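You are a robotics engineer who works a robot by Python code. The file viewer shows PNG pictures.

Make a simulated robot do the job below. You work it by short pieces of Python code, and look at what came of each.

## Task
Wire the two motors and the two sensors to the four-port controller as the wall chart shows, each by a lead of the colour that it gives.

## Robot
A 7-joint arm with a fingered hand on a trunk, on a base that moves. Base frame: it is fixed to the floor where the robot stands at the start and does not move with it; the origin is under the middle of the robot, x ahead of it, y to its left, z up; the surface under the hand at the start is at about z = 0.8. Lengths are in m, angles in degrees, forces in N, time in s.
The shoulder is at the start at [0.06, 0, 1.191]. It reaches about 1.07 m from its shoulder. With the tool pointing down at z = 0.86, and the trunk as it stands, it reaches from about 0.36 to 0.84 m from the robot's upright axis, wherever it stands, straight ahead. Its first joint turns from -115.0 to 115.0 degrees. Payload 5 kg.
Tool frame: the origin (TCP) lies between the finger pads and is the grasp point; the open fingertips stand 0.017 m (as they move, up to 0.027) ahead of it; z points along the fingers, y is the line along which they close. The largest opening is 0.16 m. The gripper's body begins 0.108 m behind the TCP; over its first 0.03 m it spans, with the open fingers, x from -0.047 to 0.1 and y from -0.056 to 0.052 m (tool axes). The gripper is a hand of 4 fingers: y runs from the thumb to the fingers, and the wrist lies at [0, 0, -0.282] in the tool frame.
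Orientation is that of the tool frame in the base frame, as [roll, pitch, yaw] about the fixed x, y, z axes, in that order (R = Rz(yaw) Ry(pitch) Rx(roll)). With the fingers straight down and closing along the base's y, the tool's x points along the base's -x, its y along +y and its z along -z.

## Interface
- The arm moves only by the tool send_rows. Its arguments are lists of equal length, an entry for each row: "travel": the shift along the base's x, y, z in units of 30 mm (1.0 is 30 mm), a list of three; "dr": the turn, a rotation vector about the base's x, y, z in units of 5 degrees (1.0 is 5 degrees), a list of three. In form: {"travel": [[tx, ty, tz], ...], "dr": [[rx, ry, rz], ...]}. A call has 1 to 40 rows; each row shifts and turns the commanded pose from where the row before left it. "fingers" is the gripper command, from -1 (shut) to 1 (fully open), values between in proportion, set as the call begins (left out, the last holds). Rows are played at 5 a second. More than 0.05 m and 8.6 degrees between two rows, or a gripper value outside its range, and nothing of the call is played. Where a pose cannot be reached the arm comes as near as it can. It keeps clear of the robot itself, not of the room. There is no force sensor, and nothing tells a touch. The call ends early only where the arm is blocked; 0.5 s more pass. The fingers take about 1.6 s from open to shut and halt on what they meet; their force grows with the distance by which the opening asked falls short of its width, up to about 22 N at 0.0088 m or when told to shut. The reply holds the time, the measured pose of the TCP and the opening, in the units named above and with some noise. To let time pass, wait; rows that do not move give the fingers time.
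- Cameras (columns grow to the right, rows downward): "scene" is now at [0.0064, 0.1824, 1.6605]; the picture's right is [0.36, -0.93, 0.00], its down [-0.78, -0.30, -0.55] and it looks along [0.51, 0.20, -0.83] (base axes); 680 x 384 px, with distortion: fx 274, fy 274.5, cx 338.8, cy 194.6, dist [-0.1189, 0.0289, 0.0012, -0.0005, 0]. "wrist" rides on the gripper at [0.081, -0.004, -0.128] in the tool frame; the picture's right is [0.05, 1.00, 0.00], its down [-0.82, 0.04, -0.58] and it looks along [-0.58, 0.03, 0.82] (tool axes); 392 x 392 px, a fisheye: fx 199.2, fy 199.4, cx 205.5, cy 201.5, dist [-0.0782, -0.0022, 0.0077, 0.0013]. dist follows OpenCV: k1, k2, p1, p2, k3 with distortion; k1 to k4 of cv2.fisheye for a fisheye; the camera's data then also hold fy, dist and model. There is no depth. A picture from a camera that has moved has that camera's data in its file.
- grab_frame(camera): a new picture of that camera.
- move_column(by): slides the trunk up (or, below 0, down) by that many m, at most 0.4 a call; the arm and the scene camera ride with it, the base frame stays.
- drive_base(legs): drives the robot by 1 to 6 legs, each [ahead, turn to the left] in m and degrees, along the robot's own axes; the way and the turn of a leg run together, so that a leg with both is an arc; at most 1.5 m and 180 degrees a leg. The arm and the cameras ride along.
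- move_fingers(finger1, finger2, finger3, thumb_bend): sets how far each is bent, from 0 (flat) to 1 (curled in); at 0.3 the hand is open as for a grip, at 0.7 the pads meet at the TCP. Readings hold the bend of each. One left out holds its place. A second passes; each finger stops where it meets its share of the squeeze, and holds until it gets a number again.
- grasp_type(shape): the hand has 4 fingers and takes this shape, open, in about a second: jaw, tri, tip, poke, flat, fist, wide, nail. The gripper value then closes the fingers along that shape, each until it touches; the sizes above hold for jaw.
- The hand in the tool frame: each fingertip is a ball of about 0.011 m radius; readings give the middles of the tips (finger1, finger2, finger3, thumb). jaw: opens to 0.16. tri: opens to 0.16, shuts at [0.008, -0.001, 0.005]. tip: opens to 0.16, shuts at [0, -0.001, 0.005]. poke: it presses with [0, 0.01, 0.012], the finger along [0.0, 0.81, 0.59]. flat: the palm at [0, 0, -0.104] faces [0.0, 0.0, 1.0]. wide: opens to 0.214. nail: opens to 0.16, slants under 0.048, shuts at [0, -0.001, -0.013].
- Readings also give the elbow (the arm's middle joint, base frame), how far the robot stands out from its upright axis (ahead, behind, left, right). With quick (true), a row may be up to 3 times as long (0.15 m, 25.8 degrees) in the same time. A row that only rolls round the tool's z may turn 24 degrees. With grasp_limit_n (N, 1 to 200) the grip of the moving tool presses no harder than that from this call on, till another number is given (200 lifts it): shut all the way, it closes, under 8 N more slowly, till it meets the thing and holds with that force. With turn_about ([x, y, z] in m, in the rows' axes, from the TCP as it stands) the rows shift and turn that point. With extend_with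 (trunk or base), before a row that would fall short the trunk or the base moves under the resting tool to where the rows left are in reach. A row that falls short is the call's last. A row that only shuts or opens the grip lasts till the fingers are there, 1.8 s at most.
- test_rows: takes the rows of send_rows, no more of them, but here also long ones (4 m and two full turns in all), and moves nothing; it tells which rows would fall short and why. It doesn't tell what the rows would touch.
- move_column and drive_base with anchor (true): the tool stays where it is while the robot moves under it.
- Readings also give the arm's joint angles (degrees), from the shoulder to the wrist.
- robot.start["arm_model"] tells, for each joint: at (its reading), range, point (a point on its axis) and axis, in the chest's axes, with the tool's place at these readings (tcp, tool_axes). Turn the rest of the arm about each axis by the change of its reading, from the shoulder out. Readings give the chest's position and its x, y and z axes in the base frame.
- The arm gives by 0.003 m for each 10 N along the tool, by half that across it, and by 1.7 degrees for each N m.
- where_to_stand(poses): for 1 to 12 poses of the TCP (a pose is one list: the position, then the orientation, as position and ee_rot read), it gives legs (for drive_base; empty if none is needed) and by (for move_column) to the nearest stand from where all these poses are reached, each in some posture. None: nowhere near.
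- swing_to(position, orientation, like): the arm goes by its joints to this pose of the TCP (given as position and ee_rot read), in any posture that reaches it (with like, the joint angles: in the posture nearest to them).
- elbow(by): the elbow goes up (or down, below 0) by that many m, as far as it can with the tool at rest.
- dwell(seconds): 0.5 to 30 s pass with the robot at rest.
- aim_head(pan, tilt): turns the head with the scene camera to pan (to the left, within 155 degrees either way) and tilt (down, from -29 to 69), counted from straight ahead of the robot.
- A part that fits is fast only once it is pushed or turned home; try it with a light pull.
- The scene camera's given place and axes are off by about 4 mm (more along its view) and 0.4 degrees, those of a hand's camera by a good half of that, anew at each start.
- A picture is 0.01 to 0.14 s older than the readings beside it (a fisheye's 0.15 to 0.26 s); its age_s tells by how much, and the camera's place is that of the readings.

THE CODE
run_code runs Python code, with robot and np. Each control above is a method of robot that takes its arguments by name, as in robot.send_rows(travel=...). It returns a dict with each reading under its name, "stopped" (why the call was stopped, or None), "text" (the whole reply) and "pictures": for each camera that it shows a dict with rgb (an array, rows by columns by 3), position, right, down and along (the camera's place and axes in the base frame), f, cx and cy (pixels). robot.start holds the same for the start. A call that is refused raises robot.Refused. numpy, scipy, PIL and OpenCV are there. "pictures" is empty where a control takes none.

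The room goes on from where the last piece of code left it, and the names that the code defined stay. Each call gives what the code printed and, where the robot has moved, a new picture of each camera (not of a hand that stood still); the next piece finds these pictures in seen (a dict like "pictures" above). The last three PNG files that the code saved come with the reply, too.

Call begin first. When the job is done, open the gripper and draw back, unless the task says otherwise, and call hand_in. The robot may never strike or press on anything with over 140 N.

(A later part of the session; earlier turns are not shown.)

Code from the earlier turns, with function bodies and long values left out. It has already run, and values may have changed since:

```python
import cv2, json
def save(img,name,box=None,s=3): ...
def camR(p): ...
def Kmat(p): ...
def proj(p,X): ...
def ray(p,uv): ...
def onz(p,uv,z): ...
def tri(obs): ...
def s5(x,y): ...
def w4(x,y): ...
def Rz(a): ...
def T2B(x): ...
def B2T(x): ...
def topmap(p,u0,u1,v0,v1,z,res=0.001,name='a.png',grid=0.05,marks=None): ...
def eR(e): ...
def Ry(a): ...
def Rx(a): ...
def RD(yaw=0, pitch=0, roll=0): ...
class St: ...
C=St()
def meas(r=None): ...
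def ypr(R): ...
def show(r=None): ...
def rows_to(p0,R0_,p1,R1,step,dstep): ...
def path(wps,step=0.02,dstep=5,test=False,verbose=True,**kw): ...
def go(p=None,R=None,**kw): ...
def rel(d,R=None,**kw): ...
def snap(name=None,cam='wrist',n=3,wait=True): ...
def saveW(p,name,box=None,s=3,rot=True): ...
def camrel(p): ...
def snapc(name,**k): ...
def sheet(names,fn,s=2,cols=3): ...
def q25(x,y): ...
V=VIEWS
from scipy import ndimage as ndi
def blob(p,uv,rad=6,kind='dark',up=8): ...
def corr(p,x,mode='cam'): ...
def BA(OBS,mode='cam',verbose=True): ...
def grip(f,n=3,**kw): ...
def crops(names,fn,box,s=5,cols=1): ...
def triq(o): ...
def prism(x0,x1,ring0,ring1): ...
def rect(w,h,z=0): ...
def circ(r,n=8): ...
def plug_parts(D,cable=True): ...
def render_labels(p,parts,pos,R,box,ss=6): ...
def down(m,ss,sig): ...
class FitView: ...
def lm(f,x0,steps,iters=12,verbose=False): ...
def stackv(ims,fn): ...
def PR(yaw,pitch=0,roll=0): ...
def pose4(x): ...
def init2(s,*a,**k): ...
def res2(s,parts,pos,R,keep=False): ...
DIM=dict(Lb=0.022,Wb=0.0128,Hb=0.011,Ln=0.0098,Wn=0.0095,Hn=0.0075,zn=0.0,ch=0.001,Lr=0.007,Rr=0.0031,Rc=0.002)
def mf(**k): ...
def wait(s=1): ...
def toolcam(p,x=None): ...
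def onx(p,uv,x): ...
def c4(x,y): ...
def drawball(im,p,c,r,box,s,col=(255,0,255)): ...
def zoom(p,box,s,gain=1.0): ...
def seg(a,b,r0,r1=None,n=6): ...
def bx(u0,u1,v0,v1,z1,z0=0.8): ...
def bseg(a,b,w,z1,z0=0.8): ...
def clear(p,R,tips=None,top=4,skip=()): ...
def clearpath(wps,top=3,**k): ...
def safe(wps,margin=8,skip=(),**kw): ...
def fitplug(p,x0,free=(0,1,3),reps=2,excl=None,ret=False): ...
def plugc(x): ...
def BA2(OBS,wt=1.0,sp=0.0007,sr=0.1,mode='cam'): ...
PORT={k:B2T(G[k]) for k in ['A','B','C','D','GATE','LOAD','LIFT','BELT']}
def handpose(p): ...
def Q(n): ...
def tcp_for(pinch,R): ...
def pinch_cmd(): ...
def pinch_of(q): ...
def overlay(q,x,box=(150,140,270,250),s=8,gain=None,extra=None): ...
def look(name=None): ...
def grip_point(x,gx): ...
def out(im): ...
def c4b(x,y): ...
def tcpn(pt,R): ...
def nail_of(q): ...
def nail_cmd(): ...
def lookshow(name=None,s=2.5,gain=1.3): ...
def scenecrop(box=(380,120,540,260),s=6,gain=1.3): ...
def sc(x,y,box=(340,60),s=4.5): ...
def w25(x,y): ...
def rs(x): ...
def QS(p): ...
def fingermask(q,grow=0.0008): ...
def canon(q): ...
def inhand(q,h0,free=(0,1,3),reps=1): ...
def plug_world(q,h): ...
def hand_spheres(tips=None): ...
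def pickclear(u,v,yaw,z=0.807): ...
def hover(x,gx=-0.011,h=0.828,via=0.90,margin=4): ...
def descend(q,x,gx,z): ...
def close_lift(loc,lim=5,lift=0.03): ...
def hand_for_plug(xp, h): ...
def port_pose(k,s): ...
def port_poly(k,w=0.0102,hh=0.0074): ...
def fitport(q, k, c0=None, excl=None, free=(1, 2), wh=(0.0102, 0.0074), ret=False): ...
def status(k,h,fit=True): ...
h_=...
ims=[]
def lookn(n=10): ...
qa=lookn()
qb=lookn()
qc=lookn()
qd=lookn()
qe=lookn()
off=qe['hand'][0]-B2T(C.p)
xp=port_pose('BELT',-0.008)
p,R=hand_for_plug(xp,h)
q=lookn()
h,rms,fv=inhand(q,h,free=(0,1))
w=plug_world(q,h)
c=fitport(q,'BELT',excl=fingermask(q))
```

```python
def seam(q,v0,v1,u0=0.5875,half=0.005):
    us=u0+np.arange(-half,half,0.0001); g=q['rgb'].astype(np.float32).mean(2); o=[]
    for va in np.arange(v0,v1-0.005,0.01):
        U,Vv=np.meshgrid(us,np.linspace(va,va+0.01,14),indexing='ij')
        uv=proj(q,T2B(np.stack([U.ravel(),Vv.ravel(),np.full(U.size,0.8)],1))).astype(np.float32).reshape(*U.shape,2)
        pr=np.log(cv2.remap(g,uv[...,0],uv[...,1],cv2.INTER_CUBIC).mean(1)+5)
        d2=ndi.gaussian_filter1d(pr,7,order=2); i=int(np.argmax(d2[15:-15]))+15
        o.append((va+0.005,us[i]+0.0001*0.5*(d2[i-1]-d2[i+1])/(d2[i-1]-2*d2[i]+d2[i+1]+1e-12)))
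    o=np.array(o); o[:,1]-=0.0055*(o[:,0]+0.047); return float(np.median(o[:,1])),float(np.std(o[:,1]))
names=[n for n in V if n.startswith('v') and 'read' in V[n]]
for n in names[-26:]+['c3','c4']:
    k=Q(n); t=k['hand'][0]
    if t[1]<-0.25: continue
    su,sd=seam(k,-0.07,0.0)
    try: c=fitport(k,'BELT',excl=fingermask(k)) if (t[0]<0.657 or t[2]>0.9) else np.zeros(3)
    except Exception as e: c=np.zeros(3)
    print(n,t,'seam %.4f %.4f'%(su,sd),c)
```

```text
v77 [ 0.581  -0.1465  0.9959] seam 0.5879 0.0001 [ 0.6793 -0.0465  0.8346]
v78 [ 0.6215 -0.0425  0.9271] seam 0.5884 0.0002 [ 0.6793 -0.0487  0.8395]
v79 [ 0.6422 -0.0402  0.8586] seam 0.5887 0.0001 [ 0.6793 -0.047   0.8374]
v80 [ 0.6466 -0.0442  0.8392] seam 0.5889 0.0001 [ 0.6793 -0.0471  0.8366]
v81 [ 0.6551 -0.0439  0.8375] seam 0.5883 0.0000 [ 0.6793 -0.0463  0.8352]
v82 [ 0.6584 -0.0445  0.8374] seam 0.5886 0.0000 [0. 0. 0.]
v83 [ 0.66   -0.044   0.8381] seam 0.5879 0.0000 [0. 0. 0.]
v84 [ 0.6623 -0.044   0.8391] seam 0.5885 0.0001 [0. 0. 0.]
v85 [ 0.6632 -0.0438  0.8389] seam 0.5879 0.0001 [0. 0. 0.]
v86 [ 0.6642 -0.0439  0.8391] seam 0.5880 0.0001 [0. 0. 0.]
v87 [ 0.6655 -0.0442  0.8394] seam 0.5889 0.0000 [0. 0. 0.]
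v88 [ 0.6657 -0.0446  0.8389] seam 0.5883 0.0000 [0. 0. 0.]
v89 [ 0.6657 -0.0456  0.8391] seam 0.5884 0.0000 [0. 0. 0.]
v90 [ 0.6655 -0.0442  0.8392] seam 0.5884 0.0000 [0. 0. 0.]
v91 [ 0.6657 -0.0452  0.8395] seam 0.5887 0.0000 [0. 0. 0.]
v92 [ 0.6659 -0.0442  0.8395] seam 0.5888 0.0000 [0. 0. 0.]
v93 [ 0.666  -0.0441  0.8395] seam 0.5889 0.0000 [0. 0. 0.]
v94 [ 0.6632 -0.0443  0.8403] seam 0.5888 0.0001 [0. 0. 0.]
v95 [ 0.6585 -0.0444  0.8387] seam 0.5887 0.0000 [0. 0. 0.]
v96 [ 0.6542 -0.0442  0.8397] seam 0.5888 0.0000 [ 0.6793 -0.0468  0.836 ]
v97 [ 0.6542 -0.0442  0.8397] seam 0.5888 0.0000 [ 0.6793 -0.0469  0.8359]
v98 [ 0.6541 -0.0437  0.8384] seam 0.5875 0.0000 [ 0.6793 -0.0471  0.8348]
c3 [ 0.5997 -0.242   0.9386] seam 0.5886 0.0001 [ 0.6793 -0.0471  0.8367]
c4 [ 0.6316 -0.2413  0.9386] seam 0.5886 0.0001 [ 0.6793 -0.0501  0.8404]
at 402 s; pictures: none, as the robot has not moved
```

```python
PORT['BELT'][2]=0.8361
def shiftq(q,d):
    r=dict(q); r['position']=q['position']+T2B(d); r['hand']=(q['hand'][0]+d,q['hand'][1]); return r
def localize(q,k,vr=None):
    v=PORT[k][1]; vr=vr or (v-0.025,v+0.045)
    su,sd=seam(q,*vr); q1=shiftq(q,np.array([0.5885-su,0,0]))
    c=fitport(q1,k,excl=fingermask(q)); d=np.array([0.5885-su,PORT[k][1]-c[1],PORT[k][2]-c[2]])
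    print('localize d',np.round(d*1000,2),'seam sd',round(sd*1000,2)); return shiftq(q,d)
def hp(q):
    g=np.log(q['rgb'].astype(np.float32).mean(2)+8); return cv2.GaussianBlur(g,(0,0),0.7)-cv2.GaussianBlur(g,(0,0),2.0)
def handmask(q,grow=3):
    tc=toolcam(q); m=np.zeros((392,392),np.uint8)
    for nm,ss in hand_spheres(q['read']['fingertips']).items():
        if nm in('body','cam','wrist'): continue
        for c,r in ss:
            uv=proj(tc,c)[0]; rr=200*np.arcsin(min(0.99,r/np.linalg.norm(c-tc['position'])))*1.15+grow
            cv2.circle(m,(int(round(uv[0])),int(round(uv[1]))),int(np.ceil(rr)),1,-1)
    m[295:]=1; yy,xx=np.mgrid[:392,:392]; m[np.hypot(xx-205.5,yy-201.5)>190]=1
    return m>0
def grid(a,b,c,n1,n2):
    s,t=np.meshgrid(np.linspace(0,1,n1),np.linspace(0,1,n2)); a,b,c=map(np.array,(a,b,c))
    return a+s.reshape(-1,1)*(b-a)+t.reshape(-1,1)*(c-a)
def patches(k):
    v=PORT[k][1]; u=PORT[k][0]
    P_=[grid([0.580,v-0.025,0.8],[0.597,v-0.025,0.8],[0.580,v+0.06,0.8],18,60)]
    if k in 'ABCD':
        P_.append(grid([u+0.001,-0.292,0.847],[u+0.004,-0.292,0.863],[u+0.001,-0.18,0.847],16,110))
        P_.append(grid([0.688,-0.292,0.8655],[0.738,-0.292,0.8655],[0.688,-0.18,0.8655],40,90))
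    else: P_.append(grid([u+0.0015,v-0.026,0.853],[u+0.0035,v-0.026,0.872],[u+0.0015,v+0.026,0.853],24,70))
    return P_
def samp(im,q,X):
    uv=proj(q,T2B(X)).astype(np.float32); return cv2.remap(im,uv[:,:1].copy(),uv[:,1:].copy(),cv2.INTER_CUBIC).ravel(),uv
def track(q,ref,k):
    a=hp(ref); b=hp(q); ma=handmask(ref); mb=handmask(q); S_=[]
    for X in patches(k):
        va,ua=samp(a,ref,X); vb,ub=samp(b,q,X)
        ia=np.clip(np.round(ua).astype(int),0,391); ib=np.clip(np.round(ub).astype(int),0,391)
        ok=~ma[ia[:,1],ia[:,0]]&~mb[ib[:,1],ib[:,0]]
        if ok.sum()>100: S_.append((X[ok],va[ok]/va[ok].std()))
    def f(d):
        o=[]
        for X,va in S_:
            vb,_=samp(b,shiftq(q,d),X); o.append((vb/vb.std()-va)*10*np.sqrt(1000/len(va)))
        return np.r_[np.concatenate(o),d/0.001*8]
    d,rms,sd=lm(f,np.zeros(3),[2e-4]*3,15)
    return shiftq(q,d),d,rms,len(S_)
def status(k,h,ref=None,free=(0,1),n=4):
    q=lookn(n); d=np.zeros(3); tr=0
    if ref is not None: q,d,tr,ns=track(q,ref,k); tr=(round(tr,1),ns)
    h2,rms,fv=inhand(q,h,free=free) if free else (h,0,None); w=plug_world(q,h2); tip=w[:3]+PR(*w[3:6])@[DIM['Ln'],0,0]
    print('s %.1f dv %.1f dz %.1f'%tuple((tip-PORT[k])*1000),'ypr',np.round(w[3:],1),'| h',np.round(h2[:2]*1e3,1),'| lag',np.round((q['hand'][0]-B2T(C.p))*1000,1),'| trk',np.round(d*1000,1),tr,'w',C.last['grip_width'])
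    return q,h2,tip-PORT[k]
REF=localize(q,'BELT'); ims=[]
q,h,e=status('BELT',h,REF)
for s_ in (-0.004,-0.001):
    rel([s_-e[0],-e[1],-e[2]],step=0.0015,verbose=False); q,h,e=status('BELT',h,REF); ims.append(zoom(q,(178,158,222,228),9,1.4))
for i in range(4):
    rel([0.0015,0,0] if i else [0.0015,-e[1],-e[2]],step=0.001,verbose=False); q,h,e=status('BELT',h,REF); ims.append(zoom(q,(178,158,222,228),9,1.4))
out(np.hstack(ims[1:]))
```

```text
localize d [ 1.03 -0.01  0.22] seam sd 0.05
s -8.5 dv 0.7 dz 0.5 ypr [-0.2 -0.1 -0.1] | h [ 6.1 -2.6] | lag [-0.8  4.3 -1.1] | trk [ 1.1 -0.   0.2] (np.float64(0.7), 2) w 0.0026
s -4.1 dv -0.6 dz 1.1 ypr [-0.2 -0.1 -0.2] | h [ 6.1 -2.6] | lag [-0.9  3.8 -0. ] | trk [ 0.6 -0.5  0.7] (np.float64(2.7), 2) w 0.0026
s -0.6 dv -0.8 dz -0.5 ypr [-0.1 -0.1 -0.2] | h [ 6.1 -2.6] | lag [-0.5  3.  -0.5] | trk [ 0.1 -0.6  0.4] (np.float64(3.0), 2) w 0.0026
s -0.5 dv -0.7 dz -0.6 ypr [-0.1 -0.1 -0.2] | h [ 6.1 -2.6] | lag [-1.9  2.3 -1.1] | trk [ 0.1 -0.6  0.3] (np.float64(3.0), 2) w 0.0026
s 0.0 dv -0.1 dz -0.2 ypr [-0.2 -0.  -0.1] | h [ 4.9 -2.6] | lag [-1.8  2.9 -0.6] | trk [-0.4 -0.9  1.2] (np.float64(2.1), 2) w 0.0023
s 0.9 dv -0.1 dz -0.5 ypr [-0.2  0.  -0.2] | h [ 4.7 -2.6] | lag [-2.2  2.9 -0.9] | trk [-0.  -0.3  0.9] (np.float64(3.1), 2) w 0.0023
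s 1.5 dv -0.1 dz -0.3 ypr [-0.2 -0.1 -0.2] | h [ 4.7 -2.6] | lag [-3.1  2.9 -0.7] | trk [-0.8  0.   0.1] (np.float64(2.8), 2) w 0.0023
at 410 s; pictures: scene, wrist, o047.png
```

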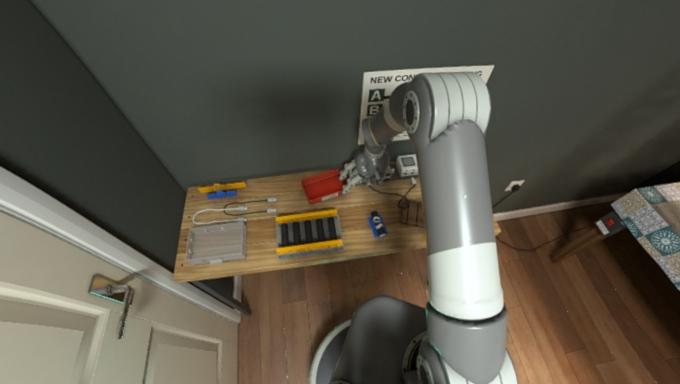

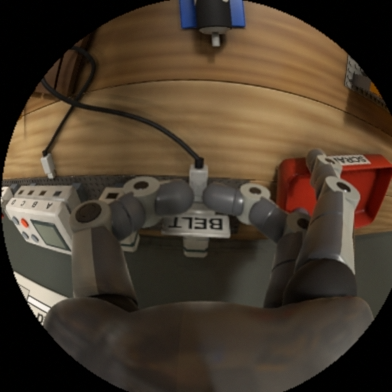

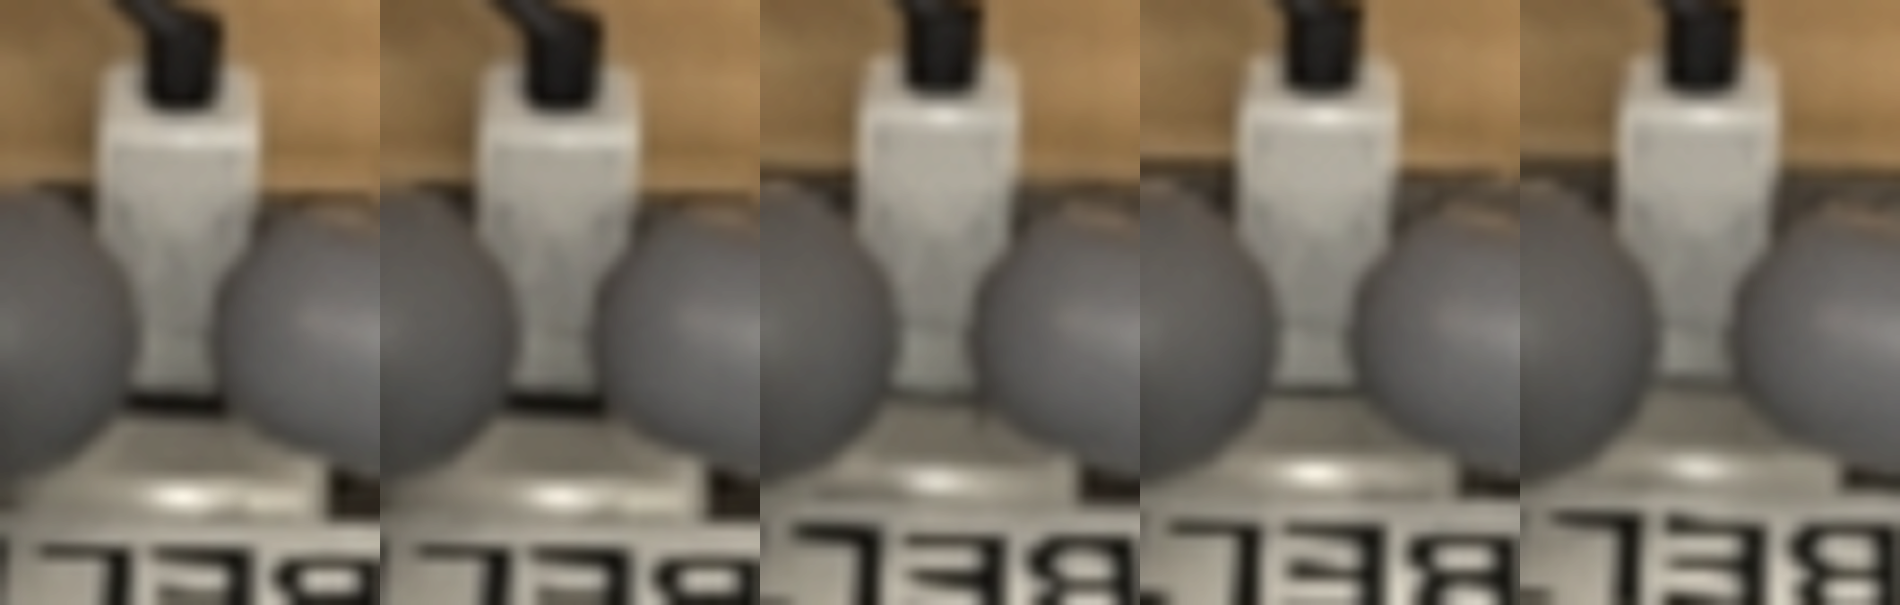

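```python
rel([-0.014,0,0],step=0.002,verbose=False); qa=lookn()
grip(-1,4,grasp_limit_n=6)
safe([(B2T(C.p)+[0,0,0.04],None),([0.62,-0.06,0.93],RD(0,0)),([0.58,-0.15,1.0],RD(-20,0)),([0.56,-0.30,1.0],RD(-80,0)),([0.53,-0.43,0.92],RD(-130,0))],step=0.008,dstep=3,margin=0)
qb=look()
safe([([0.53,-0.435,0.83],None)],step=0.006)
qc=lookn()
out(np.hstack([zoom(qa,(178,158,222,228),9,1.4),zoom(qc,(178,158,222,228),9,1.4),zoom(qb,(40,0,330,210),3,1.2)]))
```

```text
f -1 w 0.0028 bend [0.27, 0.74, 0.26, 0.59] tips [[0.03, 0.0936, 0.0048], [0.0003, 0.0112, -0.0113], [-0.0295, 0.0956, 0.0055], [0.0001, -0.0176, -0.0137]] 
clear [(9.5, 'f3', 'trayR'), (11.5, 'f1', 'trayN')]
t 428.7 uvz [ 0.5305 -0.4262  0.9178] ypr [-129.8   -0.1   -0.1] cmd [ 0.53 -0.43  0.92] w 0.0025 J [-10.8, 49.8, -30.5, 86.4, 13.1, 61.0, -36.1] stop None
clear [(15.2, 'f1', 'table'), (25.3, 'f2tip', 'table')]
t 432.9 uvz [ 0.53   -0.4321  0.8296] ypr [-129.8   -0.1   -0.1] cmd [ 0.53  -0.435  0.83 ] w 0.0028 J [-7.5, 58.1, -26.5, 84.5, 18.4, 52.8, -35.6] stop None
at 433 s; pictures: scene, wrist, o048.png
```

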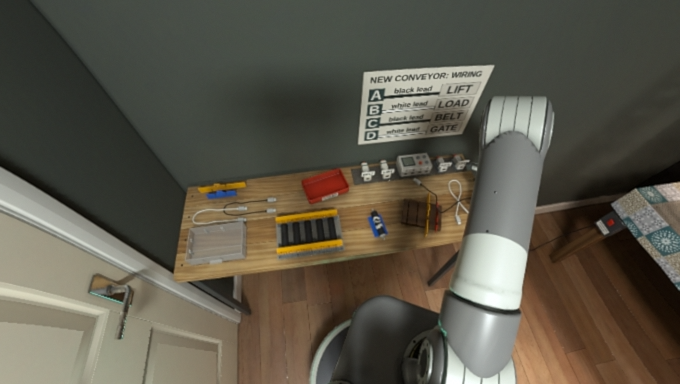

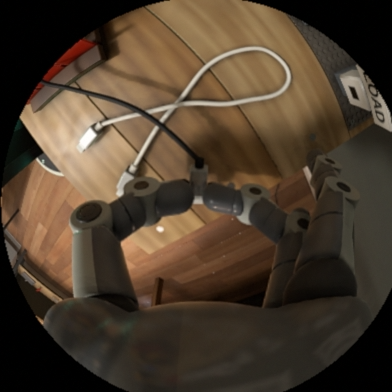

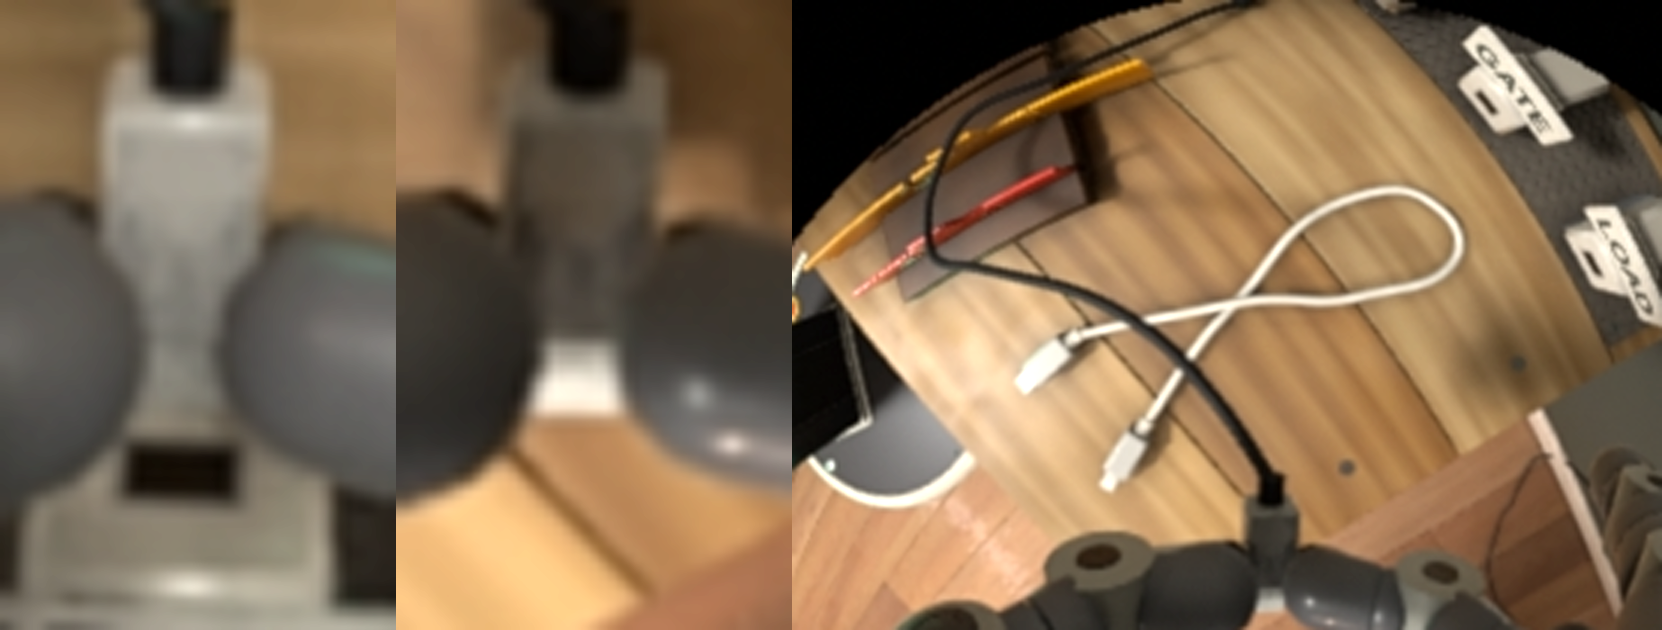

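```python
R=RD(-158,0)
safe([([0.53,-0.43,0.83],R)],step=0.004,dstep=3)
q=look(); off=q['hand'][0]-B2T(C.p); print(off, clear(np.array([0.53,-0.43,0.808]),R))
go(np.array([0.53,-0.43,0.8085])-off,R,step=0.003); qa=look(); print(qa['hand'][0])
grip(-0.72,6); qb=look()
x0=plug_world(qa,np.array([0.005,-0.0026,-0.0026,0,0,0])); x0[2]=0.8056; x0[4:]=0
x,rms,fv=fitplug(qb,x0,excl=fingermask(qb)); print(x,rms)
out(np.hstack([zoom(qa,(150,130,260,240),6,1.4),overlay(qb,x,(150,130,260,240),6)]))
```

```text
clear [(15.2, 'f1', 'table'), (26.3, 'thtip', 'table')]
t 435.6 uvz [ 0.5311 -0.4266  0.8289] ypr [-157.7   -0.    -0.2] cmd [ 0.53 -0.43  0.83] w 0.0028 J [-12.7, 60.3, -33.8, 85.1, 26.4, 55.5, -13.3] stop None
[ 0.001   0.0038 -0.0014] [(4.3, 'thtip', 'table'), (4.4, 'f2tip', 'table'), (10.8, 'f1', 'table'), (11.0, 'th', 'table')]
t 437.9 uvz [ 0.529  -0.4287  0.8091] ypr [-157.5   -0.1   -0.2] cmd [ 0.529  -0.4338  0.8099] w 0.0028 J [-11.7, 62.2, -32.7, 84.4, 27.6, 53.8, -13.4] stop None
[ 0.5285 -0.4285  0.8097]
f -0.72 w 0.0225 bend [0.02, 0.7, 0.02, 0.55] tips [[0.0298, 0.1239, -0.0147], [0.0, 0.0222, -0.0109], [-0.0309, 0.124, -0.0147], [-0.0005, -0.0244, -0.0137]] 
[   0.5185   -0.4268    0.8056 -165.7752    0.        0.    ] 20.008196822532845
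at 441 s; pictures: scene, wrist, o049.png
```

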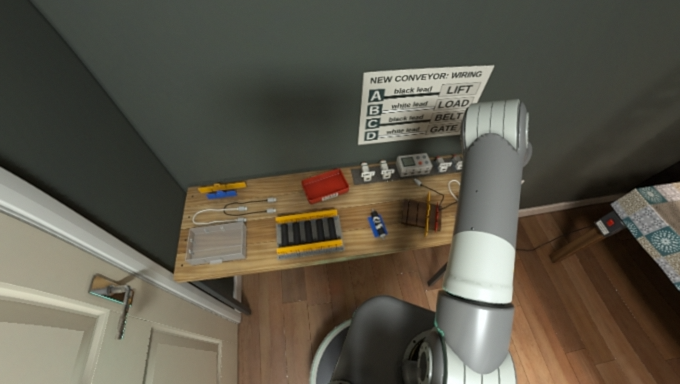

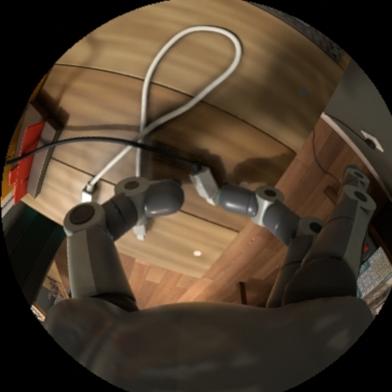

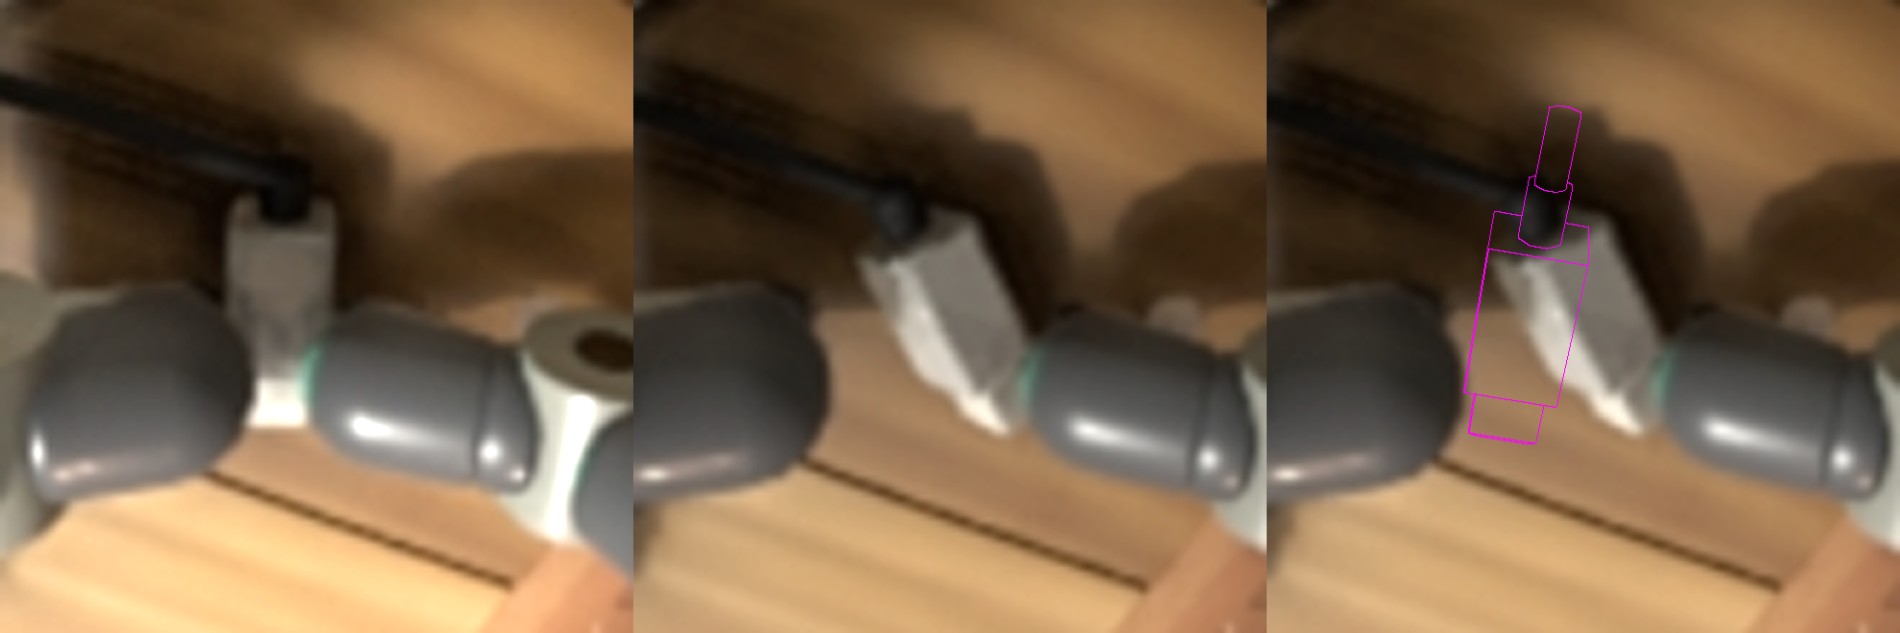

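```python
rel([0,0,0.05],step=0.005); wait(1); q=lookn()
out(np.hstack([zoom(q,(40,20,300,230),4,1.3),zoom(q,(165,110,255,200),9.33,1.3)[:840]]))
```

```text
t 443.5 uvz [ 0.5306 -0.4313  0.8575] ypr [-157.5   -0.1   -0.2] cmd [ 0.529  -0.4338  0.8599] w 0.0225 J [-12.8, 57.6, -34.5, 85.3, 23.6, 58.0, -13.2] stop None
w 0.0225 bend [0.02, 0.7, 0.02, 0.55] tips [[0.0298, 0.1239, -0.0147], [0.0, 0.0222, -0.0109], [-0.0309, 0.124, -0.0147], [-0.0005, -0.0244, -0.0137]]
at 445 s; pictures: scene, wrist, o050.png
```

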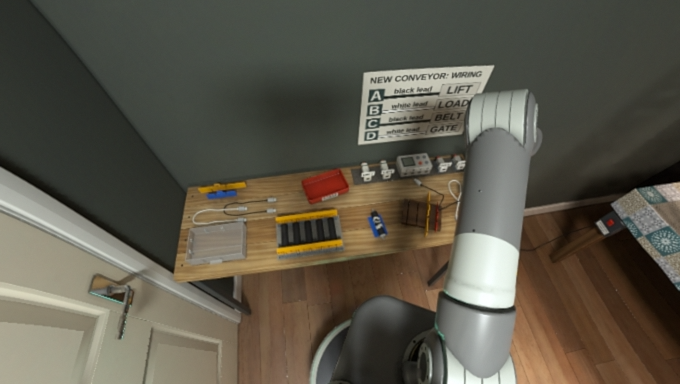

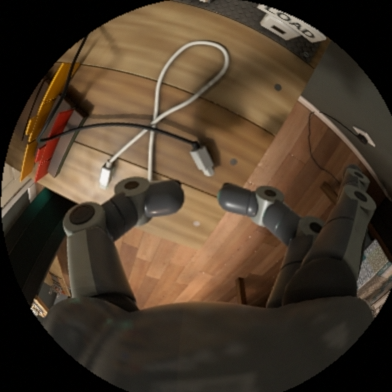

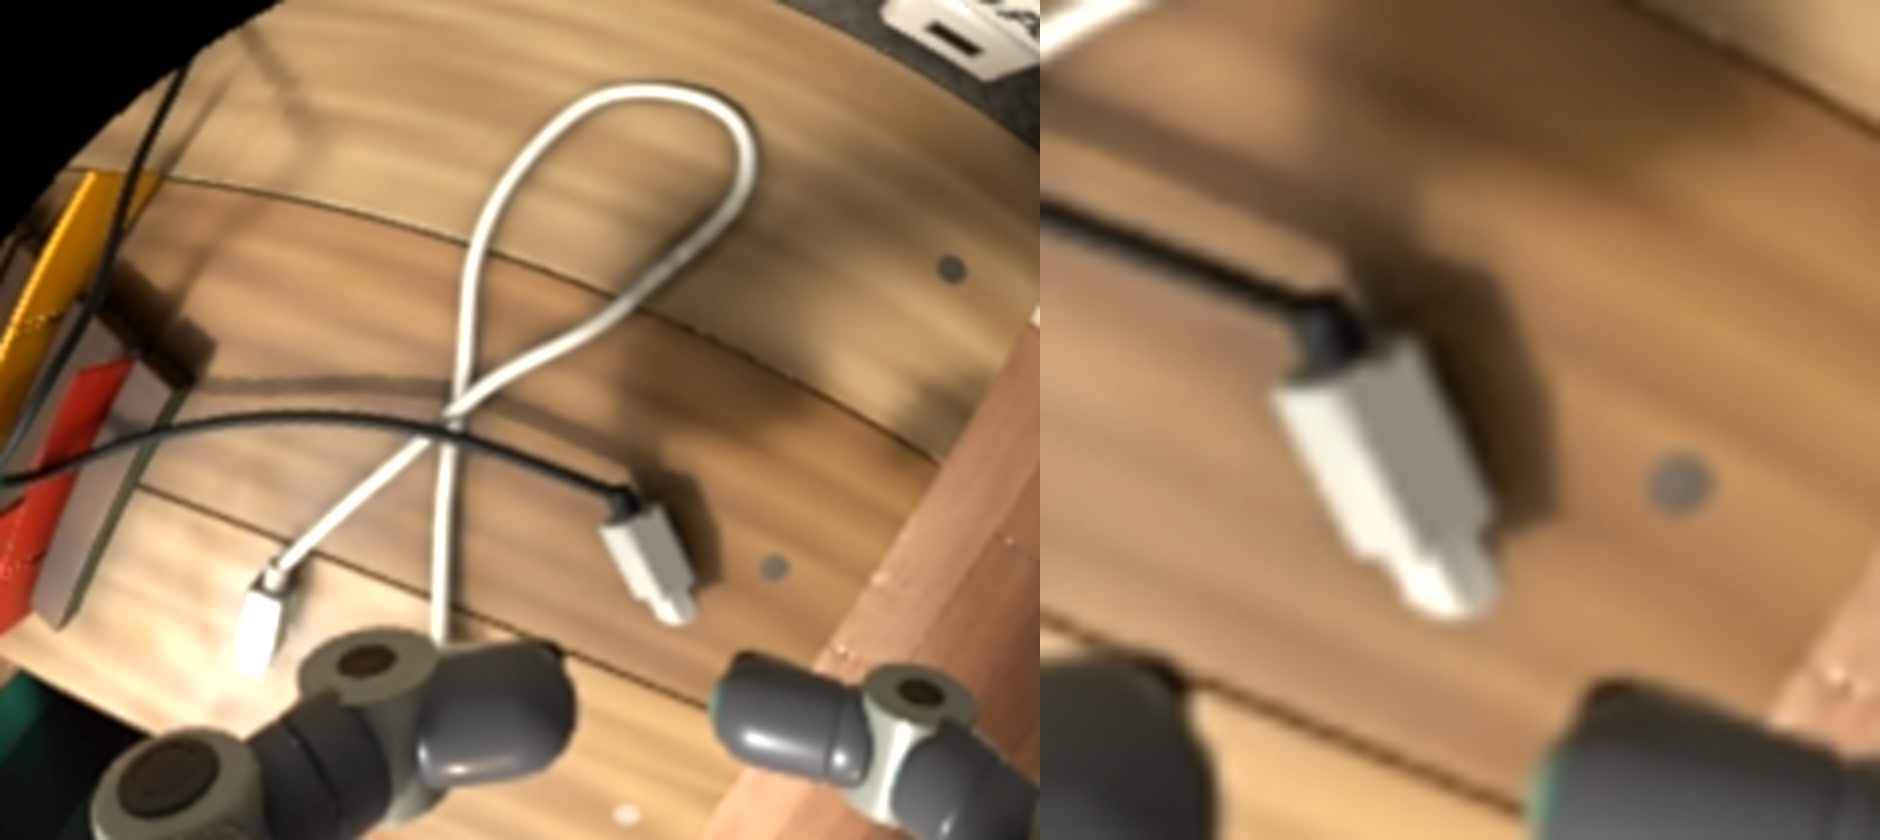

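```python
def fitany(q,u,v,yaw,rolls=range(-80,100,20),top=3):
    res=[]
    for r in rolls:
        z=0.8002+abs(np.sin(np.radians(r)))*DIM['Wb']/2+abs(np.cos(np.radians(r)))*DIM['Hb']/2
        x,rms,fv=fitplug(q,[u,v,z,yaw,0,r],free=(0,1,3),excl=fingermask(q)); res.append((rms,x))
    res.sort(key=lambda a:a[0])
    for rms,x in res[:top]: print(round(rms,1),x)
    return res[0][1]
def px2t(q,uv,z=0.808): return B2T(onz(q,uv,z)[0])
a=px2t(q,(165+385/9.33,110+540/9.33)); b=px2t(q,(165+305/9.33,110+370/9.33)); print(a,b)
x=fitany(q,a[0],a[1],np.degrees(np.arctan2(a[1]-b[1],a[0]-b[0])))
x,rms,fv=fitplug(q,x,free=(0,1,3,4,5),reps=1); print(x,rms)
out(overlay(q,x,(180,130,235,190),14))
```

```text
[ 0.5272 -0.4376  0.808 ] [ 0.5412 -0.4219  0.808 ]
11.3 [   0.5278   -0.4368    0.8084 -130.8458    0.       40.    ]
11.4 [   0.5286   -0.4371    0.8084 -131.2566    0.       60.    ]
12.9 [   0.5283   -0.4368    0.8084 -130.1677    0.      -60.    ]
[   0.5282   -0.4369    0.8084 -130.7036   -0.2477   50.3437] 9.601908243038656
at 445 s; pictures: o051.png
```

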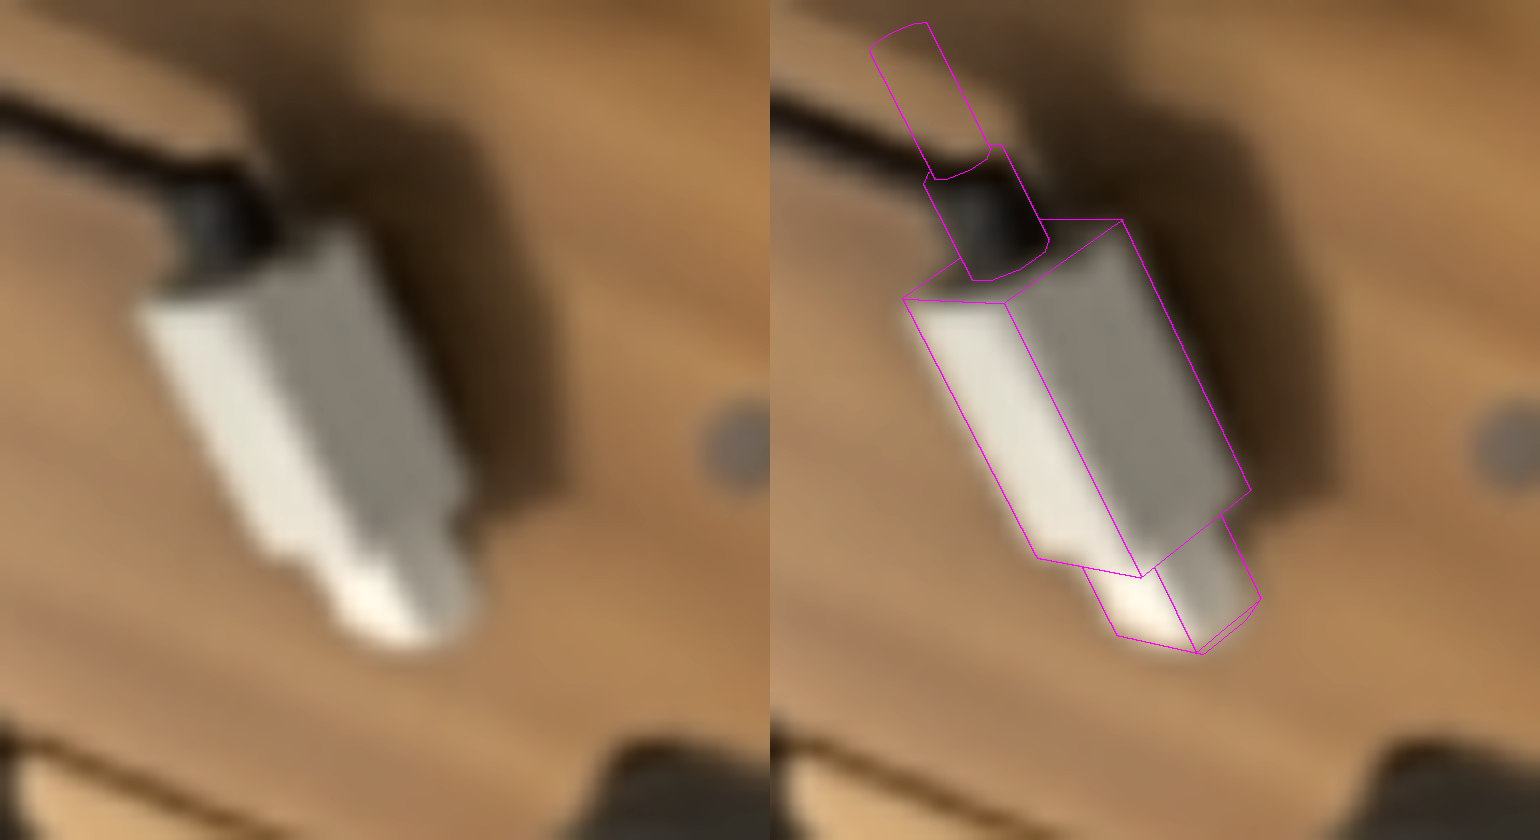

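```python
xr=x.copy()
R=RD(xr[3],0,22); NE=np.array([0,-0.0015,0.003])
g=grip_point(xr,-0.015); g[2]=0.8086
print(clear(g-R@NE,R,top=5))
grip(-0.66,5)
safe([(g-R@NE+[0,0,0.04],R),(g-R@NE+[0,0,0.015],R,0.005)],step=0.006,dstep=3,margin=3)
q=lookn(4); x,rms,fv=fitplug(q,xr,free=(0,1,3,5),excl=fingermask(q)); print(x,rms)
off=q['hand'][0]-B2T(C.p); g=grip_point(x,-0.015); g[2]=0.8086
go(g-R@NE-off+[0,0,0.005],R,step=0.003,verbose=False); q=lookn(4); off=q['hand'][0]-B2T(C.p)
go(g-R@NE-off,R,step=0.002,verbose=False); q=lookn(4); print('nail',q['hand'][0]+q['hand'][1]@NE,'want',g,ypr(q['hand'][1]))
out(overlay(q,x,(140,130,270,240),7))
```

```text
[(1.3, 'th', 'table'), (3.1, 'thtip', 'table'), (14.4, 'f2tip', 'table'), (25.6, 'f2', 'table'), (34.2, 'f1', 'LOADlab')]
f -0.66 w 0.0273 bend [0.02, 0.69, 0.02, 0.53] tips [[0.0298, 0.1239, -0.0147], [-0.0005, 0.0242, -0.0123], [-0.0309, 0.124, -0.0147], [-0.0002, -0.0261, -0.0139]] 
clear [(15.9, 'th', 'table'), (17.7, 'thtip', 'table')]
t 450.0 uvz [ 0.5391 -0.4234  0.8254] ypr [-130.5    0.1   21.8] cmd [ 0.5382 -0.4257  0.8269] w 0.0274 J [2.9, 48.0, -7.0, 106.4, 42.0, 6.1, -40.4] stop None
[   0.527    -0.4379    0.8084 -129.3013   -0.2477   49.3782] 14.683329921013298
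nail [ 0.5384 -0.4258  0.812 ] want [ 0.5365 -0.4263  0.8086] [-130.3846    0.0704   21.3943]
at 453 s; pictures: scene, wrist, o052.png
```

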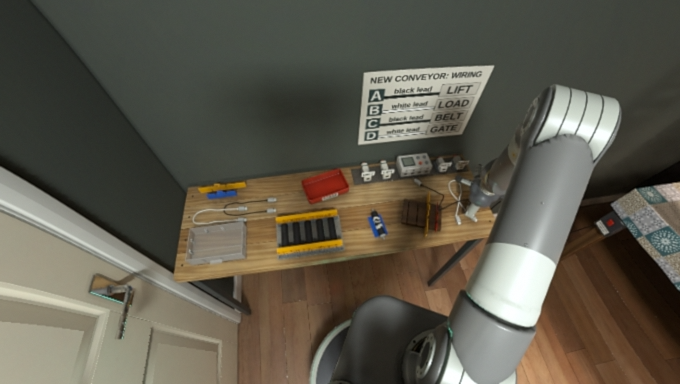

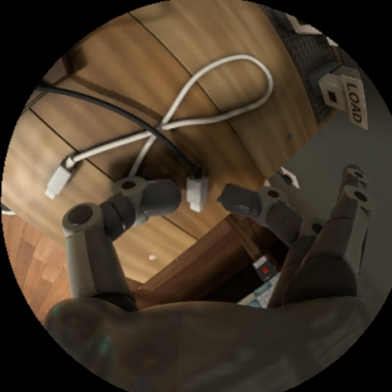

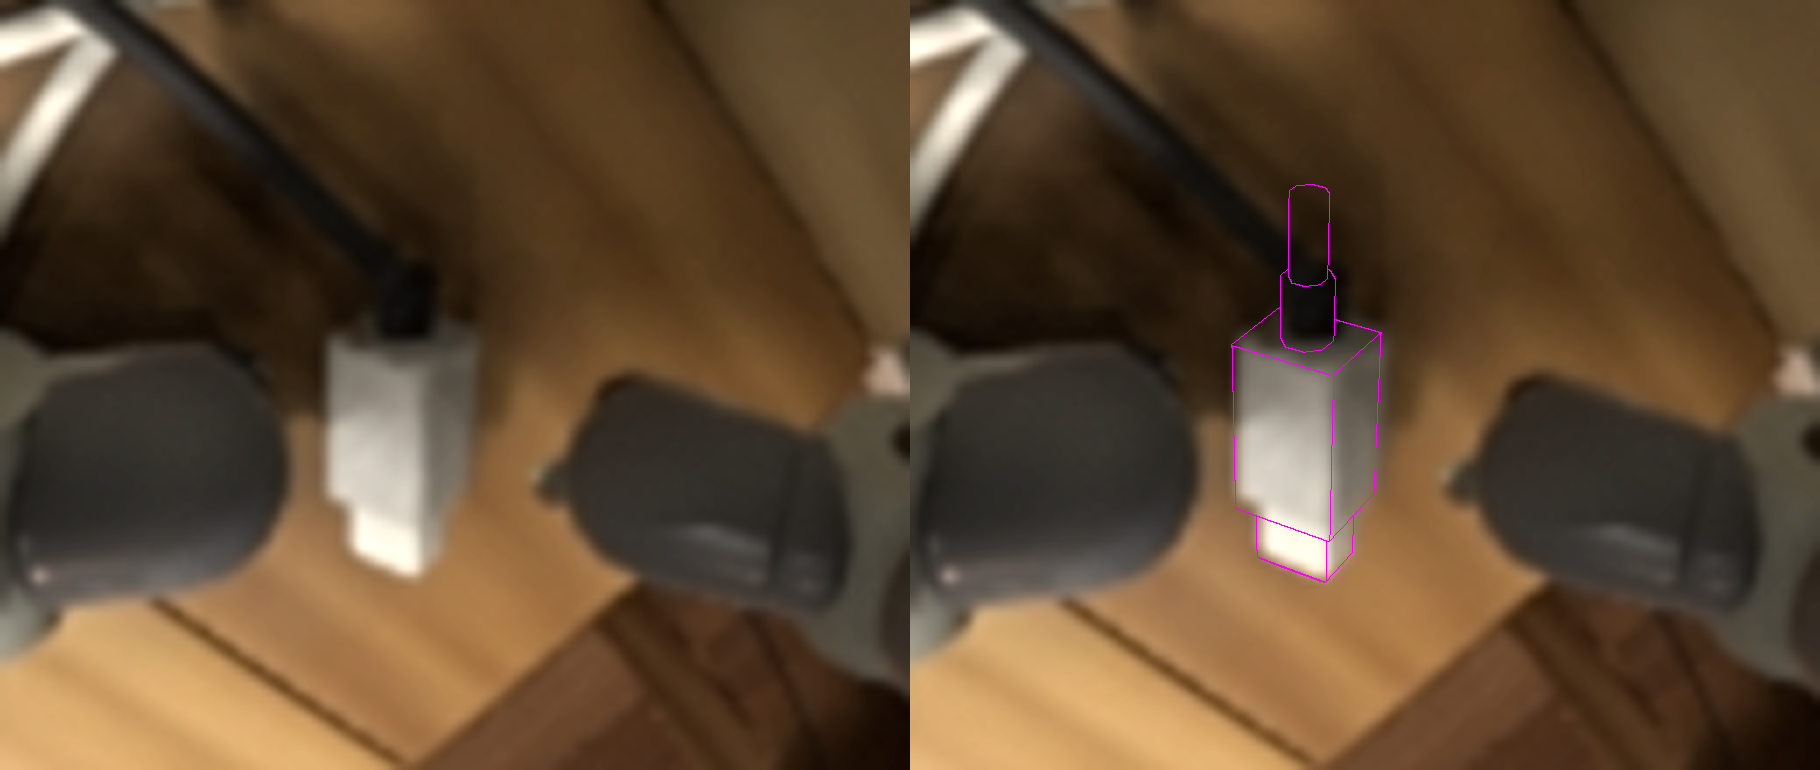

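```python
import inspect
names=[n for n,v in list(globals().items()) if callable(v) and hasattr(v,'__code__')]
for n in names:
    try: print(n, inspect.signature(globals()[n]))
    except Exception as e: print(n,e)
print({k:(v if k not in('pictures','text') else None) for k,v in C.last.items()})
q=look()
out(zoom(q,(100,60,320,300),4,1.0))
```

```text
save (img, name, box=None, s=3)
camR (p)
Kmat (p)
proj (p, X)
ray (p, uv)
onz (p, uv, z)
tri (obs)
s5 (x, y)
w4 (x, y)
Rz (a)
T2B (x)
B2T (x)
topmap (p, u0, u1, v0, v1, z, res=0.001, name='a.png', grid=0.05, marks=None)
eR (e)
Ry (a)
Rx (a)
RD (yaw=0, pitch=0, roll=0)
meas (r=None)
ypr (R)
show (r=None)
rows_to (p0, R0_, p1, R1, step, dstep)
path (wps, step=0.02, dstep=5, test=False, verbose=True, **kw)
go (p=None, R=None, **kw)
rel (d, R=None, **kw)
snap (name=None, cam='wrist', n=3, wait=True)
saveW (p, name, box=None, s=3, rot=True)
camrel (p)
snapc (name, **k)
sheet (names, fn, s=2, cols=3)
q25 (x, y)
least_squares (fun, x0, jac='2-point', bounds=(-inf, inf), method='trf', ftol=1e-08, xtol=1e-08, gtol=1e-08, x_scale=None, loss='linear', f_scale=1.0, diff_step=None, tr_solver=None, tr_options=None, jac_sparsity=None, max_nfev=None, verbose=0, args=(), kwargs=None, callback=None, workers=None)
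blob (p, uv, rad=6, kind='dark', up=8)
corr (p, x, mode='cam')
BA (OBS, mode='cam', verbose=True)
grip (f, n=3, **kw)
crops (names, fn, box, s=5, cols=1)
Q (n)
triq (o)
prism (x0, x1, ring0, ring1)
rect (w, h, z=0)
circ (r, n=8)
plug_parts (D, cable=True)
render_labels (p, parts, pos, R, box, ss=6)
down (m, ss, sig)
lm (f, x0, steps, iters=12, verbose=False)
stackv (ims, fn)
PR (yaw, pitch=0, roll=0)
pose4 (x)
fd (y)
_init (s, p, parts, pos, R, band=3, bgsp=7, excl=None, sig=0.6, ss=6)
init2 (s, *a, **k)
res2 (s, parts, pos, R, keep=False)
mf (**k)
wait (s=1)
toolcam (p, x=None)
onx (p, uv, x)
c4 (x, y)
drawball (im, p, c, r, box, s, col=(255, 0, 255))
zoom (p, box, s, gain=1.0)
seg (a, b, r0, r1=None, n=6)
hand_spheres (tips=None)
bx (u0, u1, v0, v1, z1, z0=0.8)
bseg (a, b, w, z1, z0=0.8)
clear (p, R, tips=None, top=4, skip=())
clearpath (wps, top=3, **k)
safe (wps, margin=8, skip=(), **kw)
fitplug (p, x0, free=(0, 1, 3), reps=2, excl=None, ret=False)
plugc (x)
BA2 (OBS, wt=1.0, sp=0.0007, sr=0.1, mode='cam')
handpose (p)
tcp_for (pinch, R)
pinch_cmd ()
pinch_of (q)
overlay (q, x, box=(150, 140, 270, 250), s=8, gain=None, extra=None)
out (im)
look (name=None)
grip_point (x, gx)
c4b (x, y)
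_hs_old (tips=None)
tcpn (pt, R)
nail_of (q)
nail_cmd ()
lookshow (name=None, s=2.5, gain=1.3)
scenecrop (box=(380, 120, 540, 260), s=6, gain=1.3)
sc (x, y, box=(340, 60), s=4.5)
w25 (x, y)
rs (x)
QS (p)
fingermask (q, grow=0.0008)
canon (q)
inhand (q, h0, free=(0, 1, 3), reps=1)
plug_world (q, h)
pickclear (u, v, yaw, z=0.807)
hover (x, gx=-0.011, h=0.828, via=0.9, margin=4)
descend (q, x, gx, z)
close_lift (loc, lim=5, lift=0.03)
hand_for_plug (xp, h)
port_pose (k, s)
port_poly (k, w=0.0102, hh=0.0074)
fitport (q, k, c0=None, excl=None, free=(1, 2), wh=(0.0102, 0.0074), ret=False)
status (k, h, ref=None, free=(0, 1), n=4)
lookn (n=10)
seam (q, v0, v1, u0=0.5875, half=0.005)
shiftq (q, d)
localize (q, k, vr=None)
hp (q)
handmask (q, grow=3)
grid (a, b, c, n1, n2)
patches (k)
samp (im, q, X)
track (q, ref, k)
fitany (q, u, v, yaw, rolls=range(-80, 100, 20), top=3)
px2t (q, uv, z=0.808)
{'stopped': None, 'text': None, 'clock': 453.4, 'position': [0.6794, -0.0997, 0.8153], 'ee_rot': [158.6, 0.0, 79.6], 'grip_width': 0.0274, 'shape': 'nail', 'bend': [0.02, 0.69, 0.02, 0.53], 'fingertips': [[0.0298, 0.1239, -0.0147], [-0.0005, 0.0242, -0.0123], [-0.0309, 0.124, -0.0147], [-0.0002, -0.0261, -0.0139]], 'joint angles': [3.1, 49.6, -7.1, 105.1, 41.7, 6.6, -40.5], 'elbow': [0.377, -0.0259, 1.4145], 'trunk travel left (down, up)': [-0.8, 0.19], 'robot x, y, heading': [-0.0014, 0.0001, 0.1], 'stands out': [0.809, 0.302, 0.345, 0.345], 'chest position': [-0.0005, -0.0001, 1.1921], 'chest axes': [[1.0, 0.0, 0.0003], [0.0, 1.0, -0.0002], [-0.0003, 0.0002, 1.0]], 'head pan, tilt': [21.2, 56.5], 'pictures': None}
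at 454 s; pictures: scene, wrist, o053.png
```

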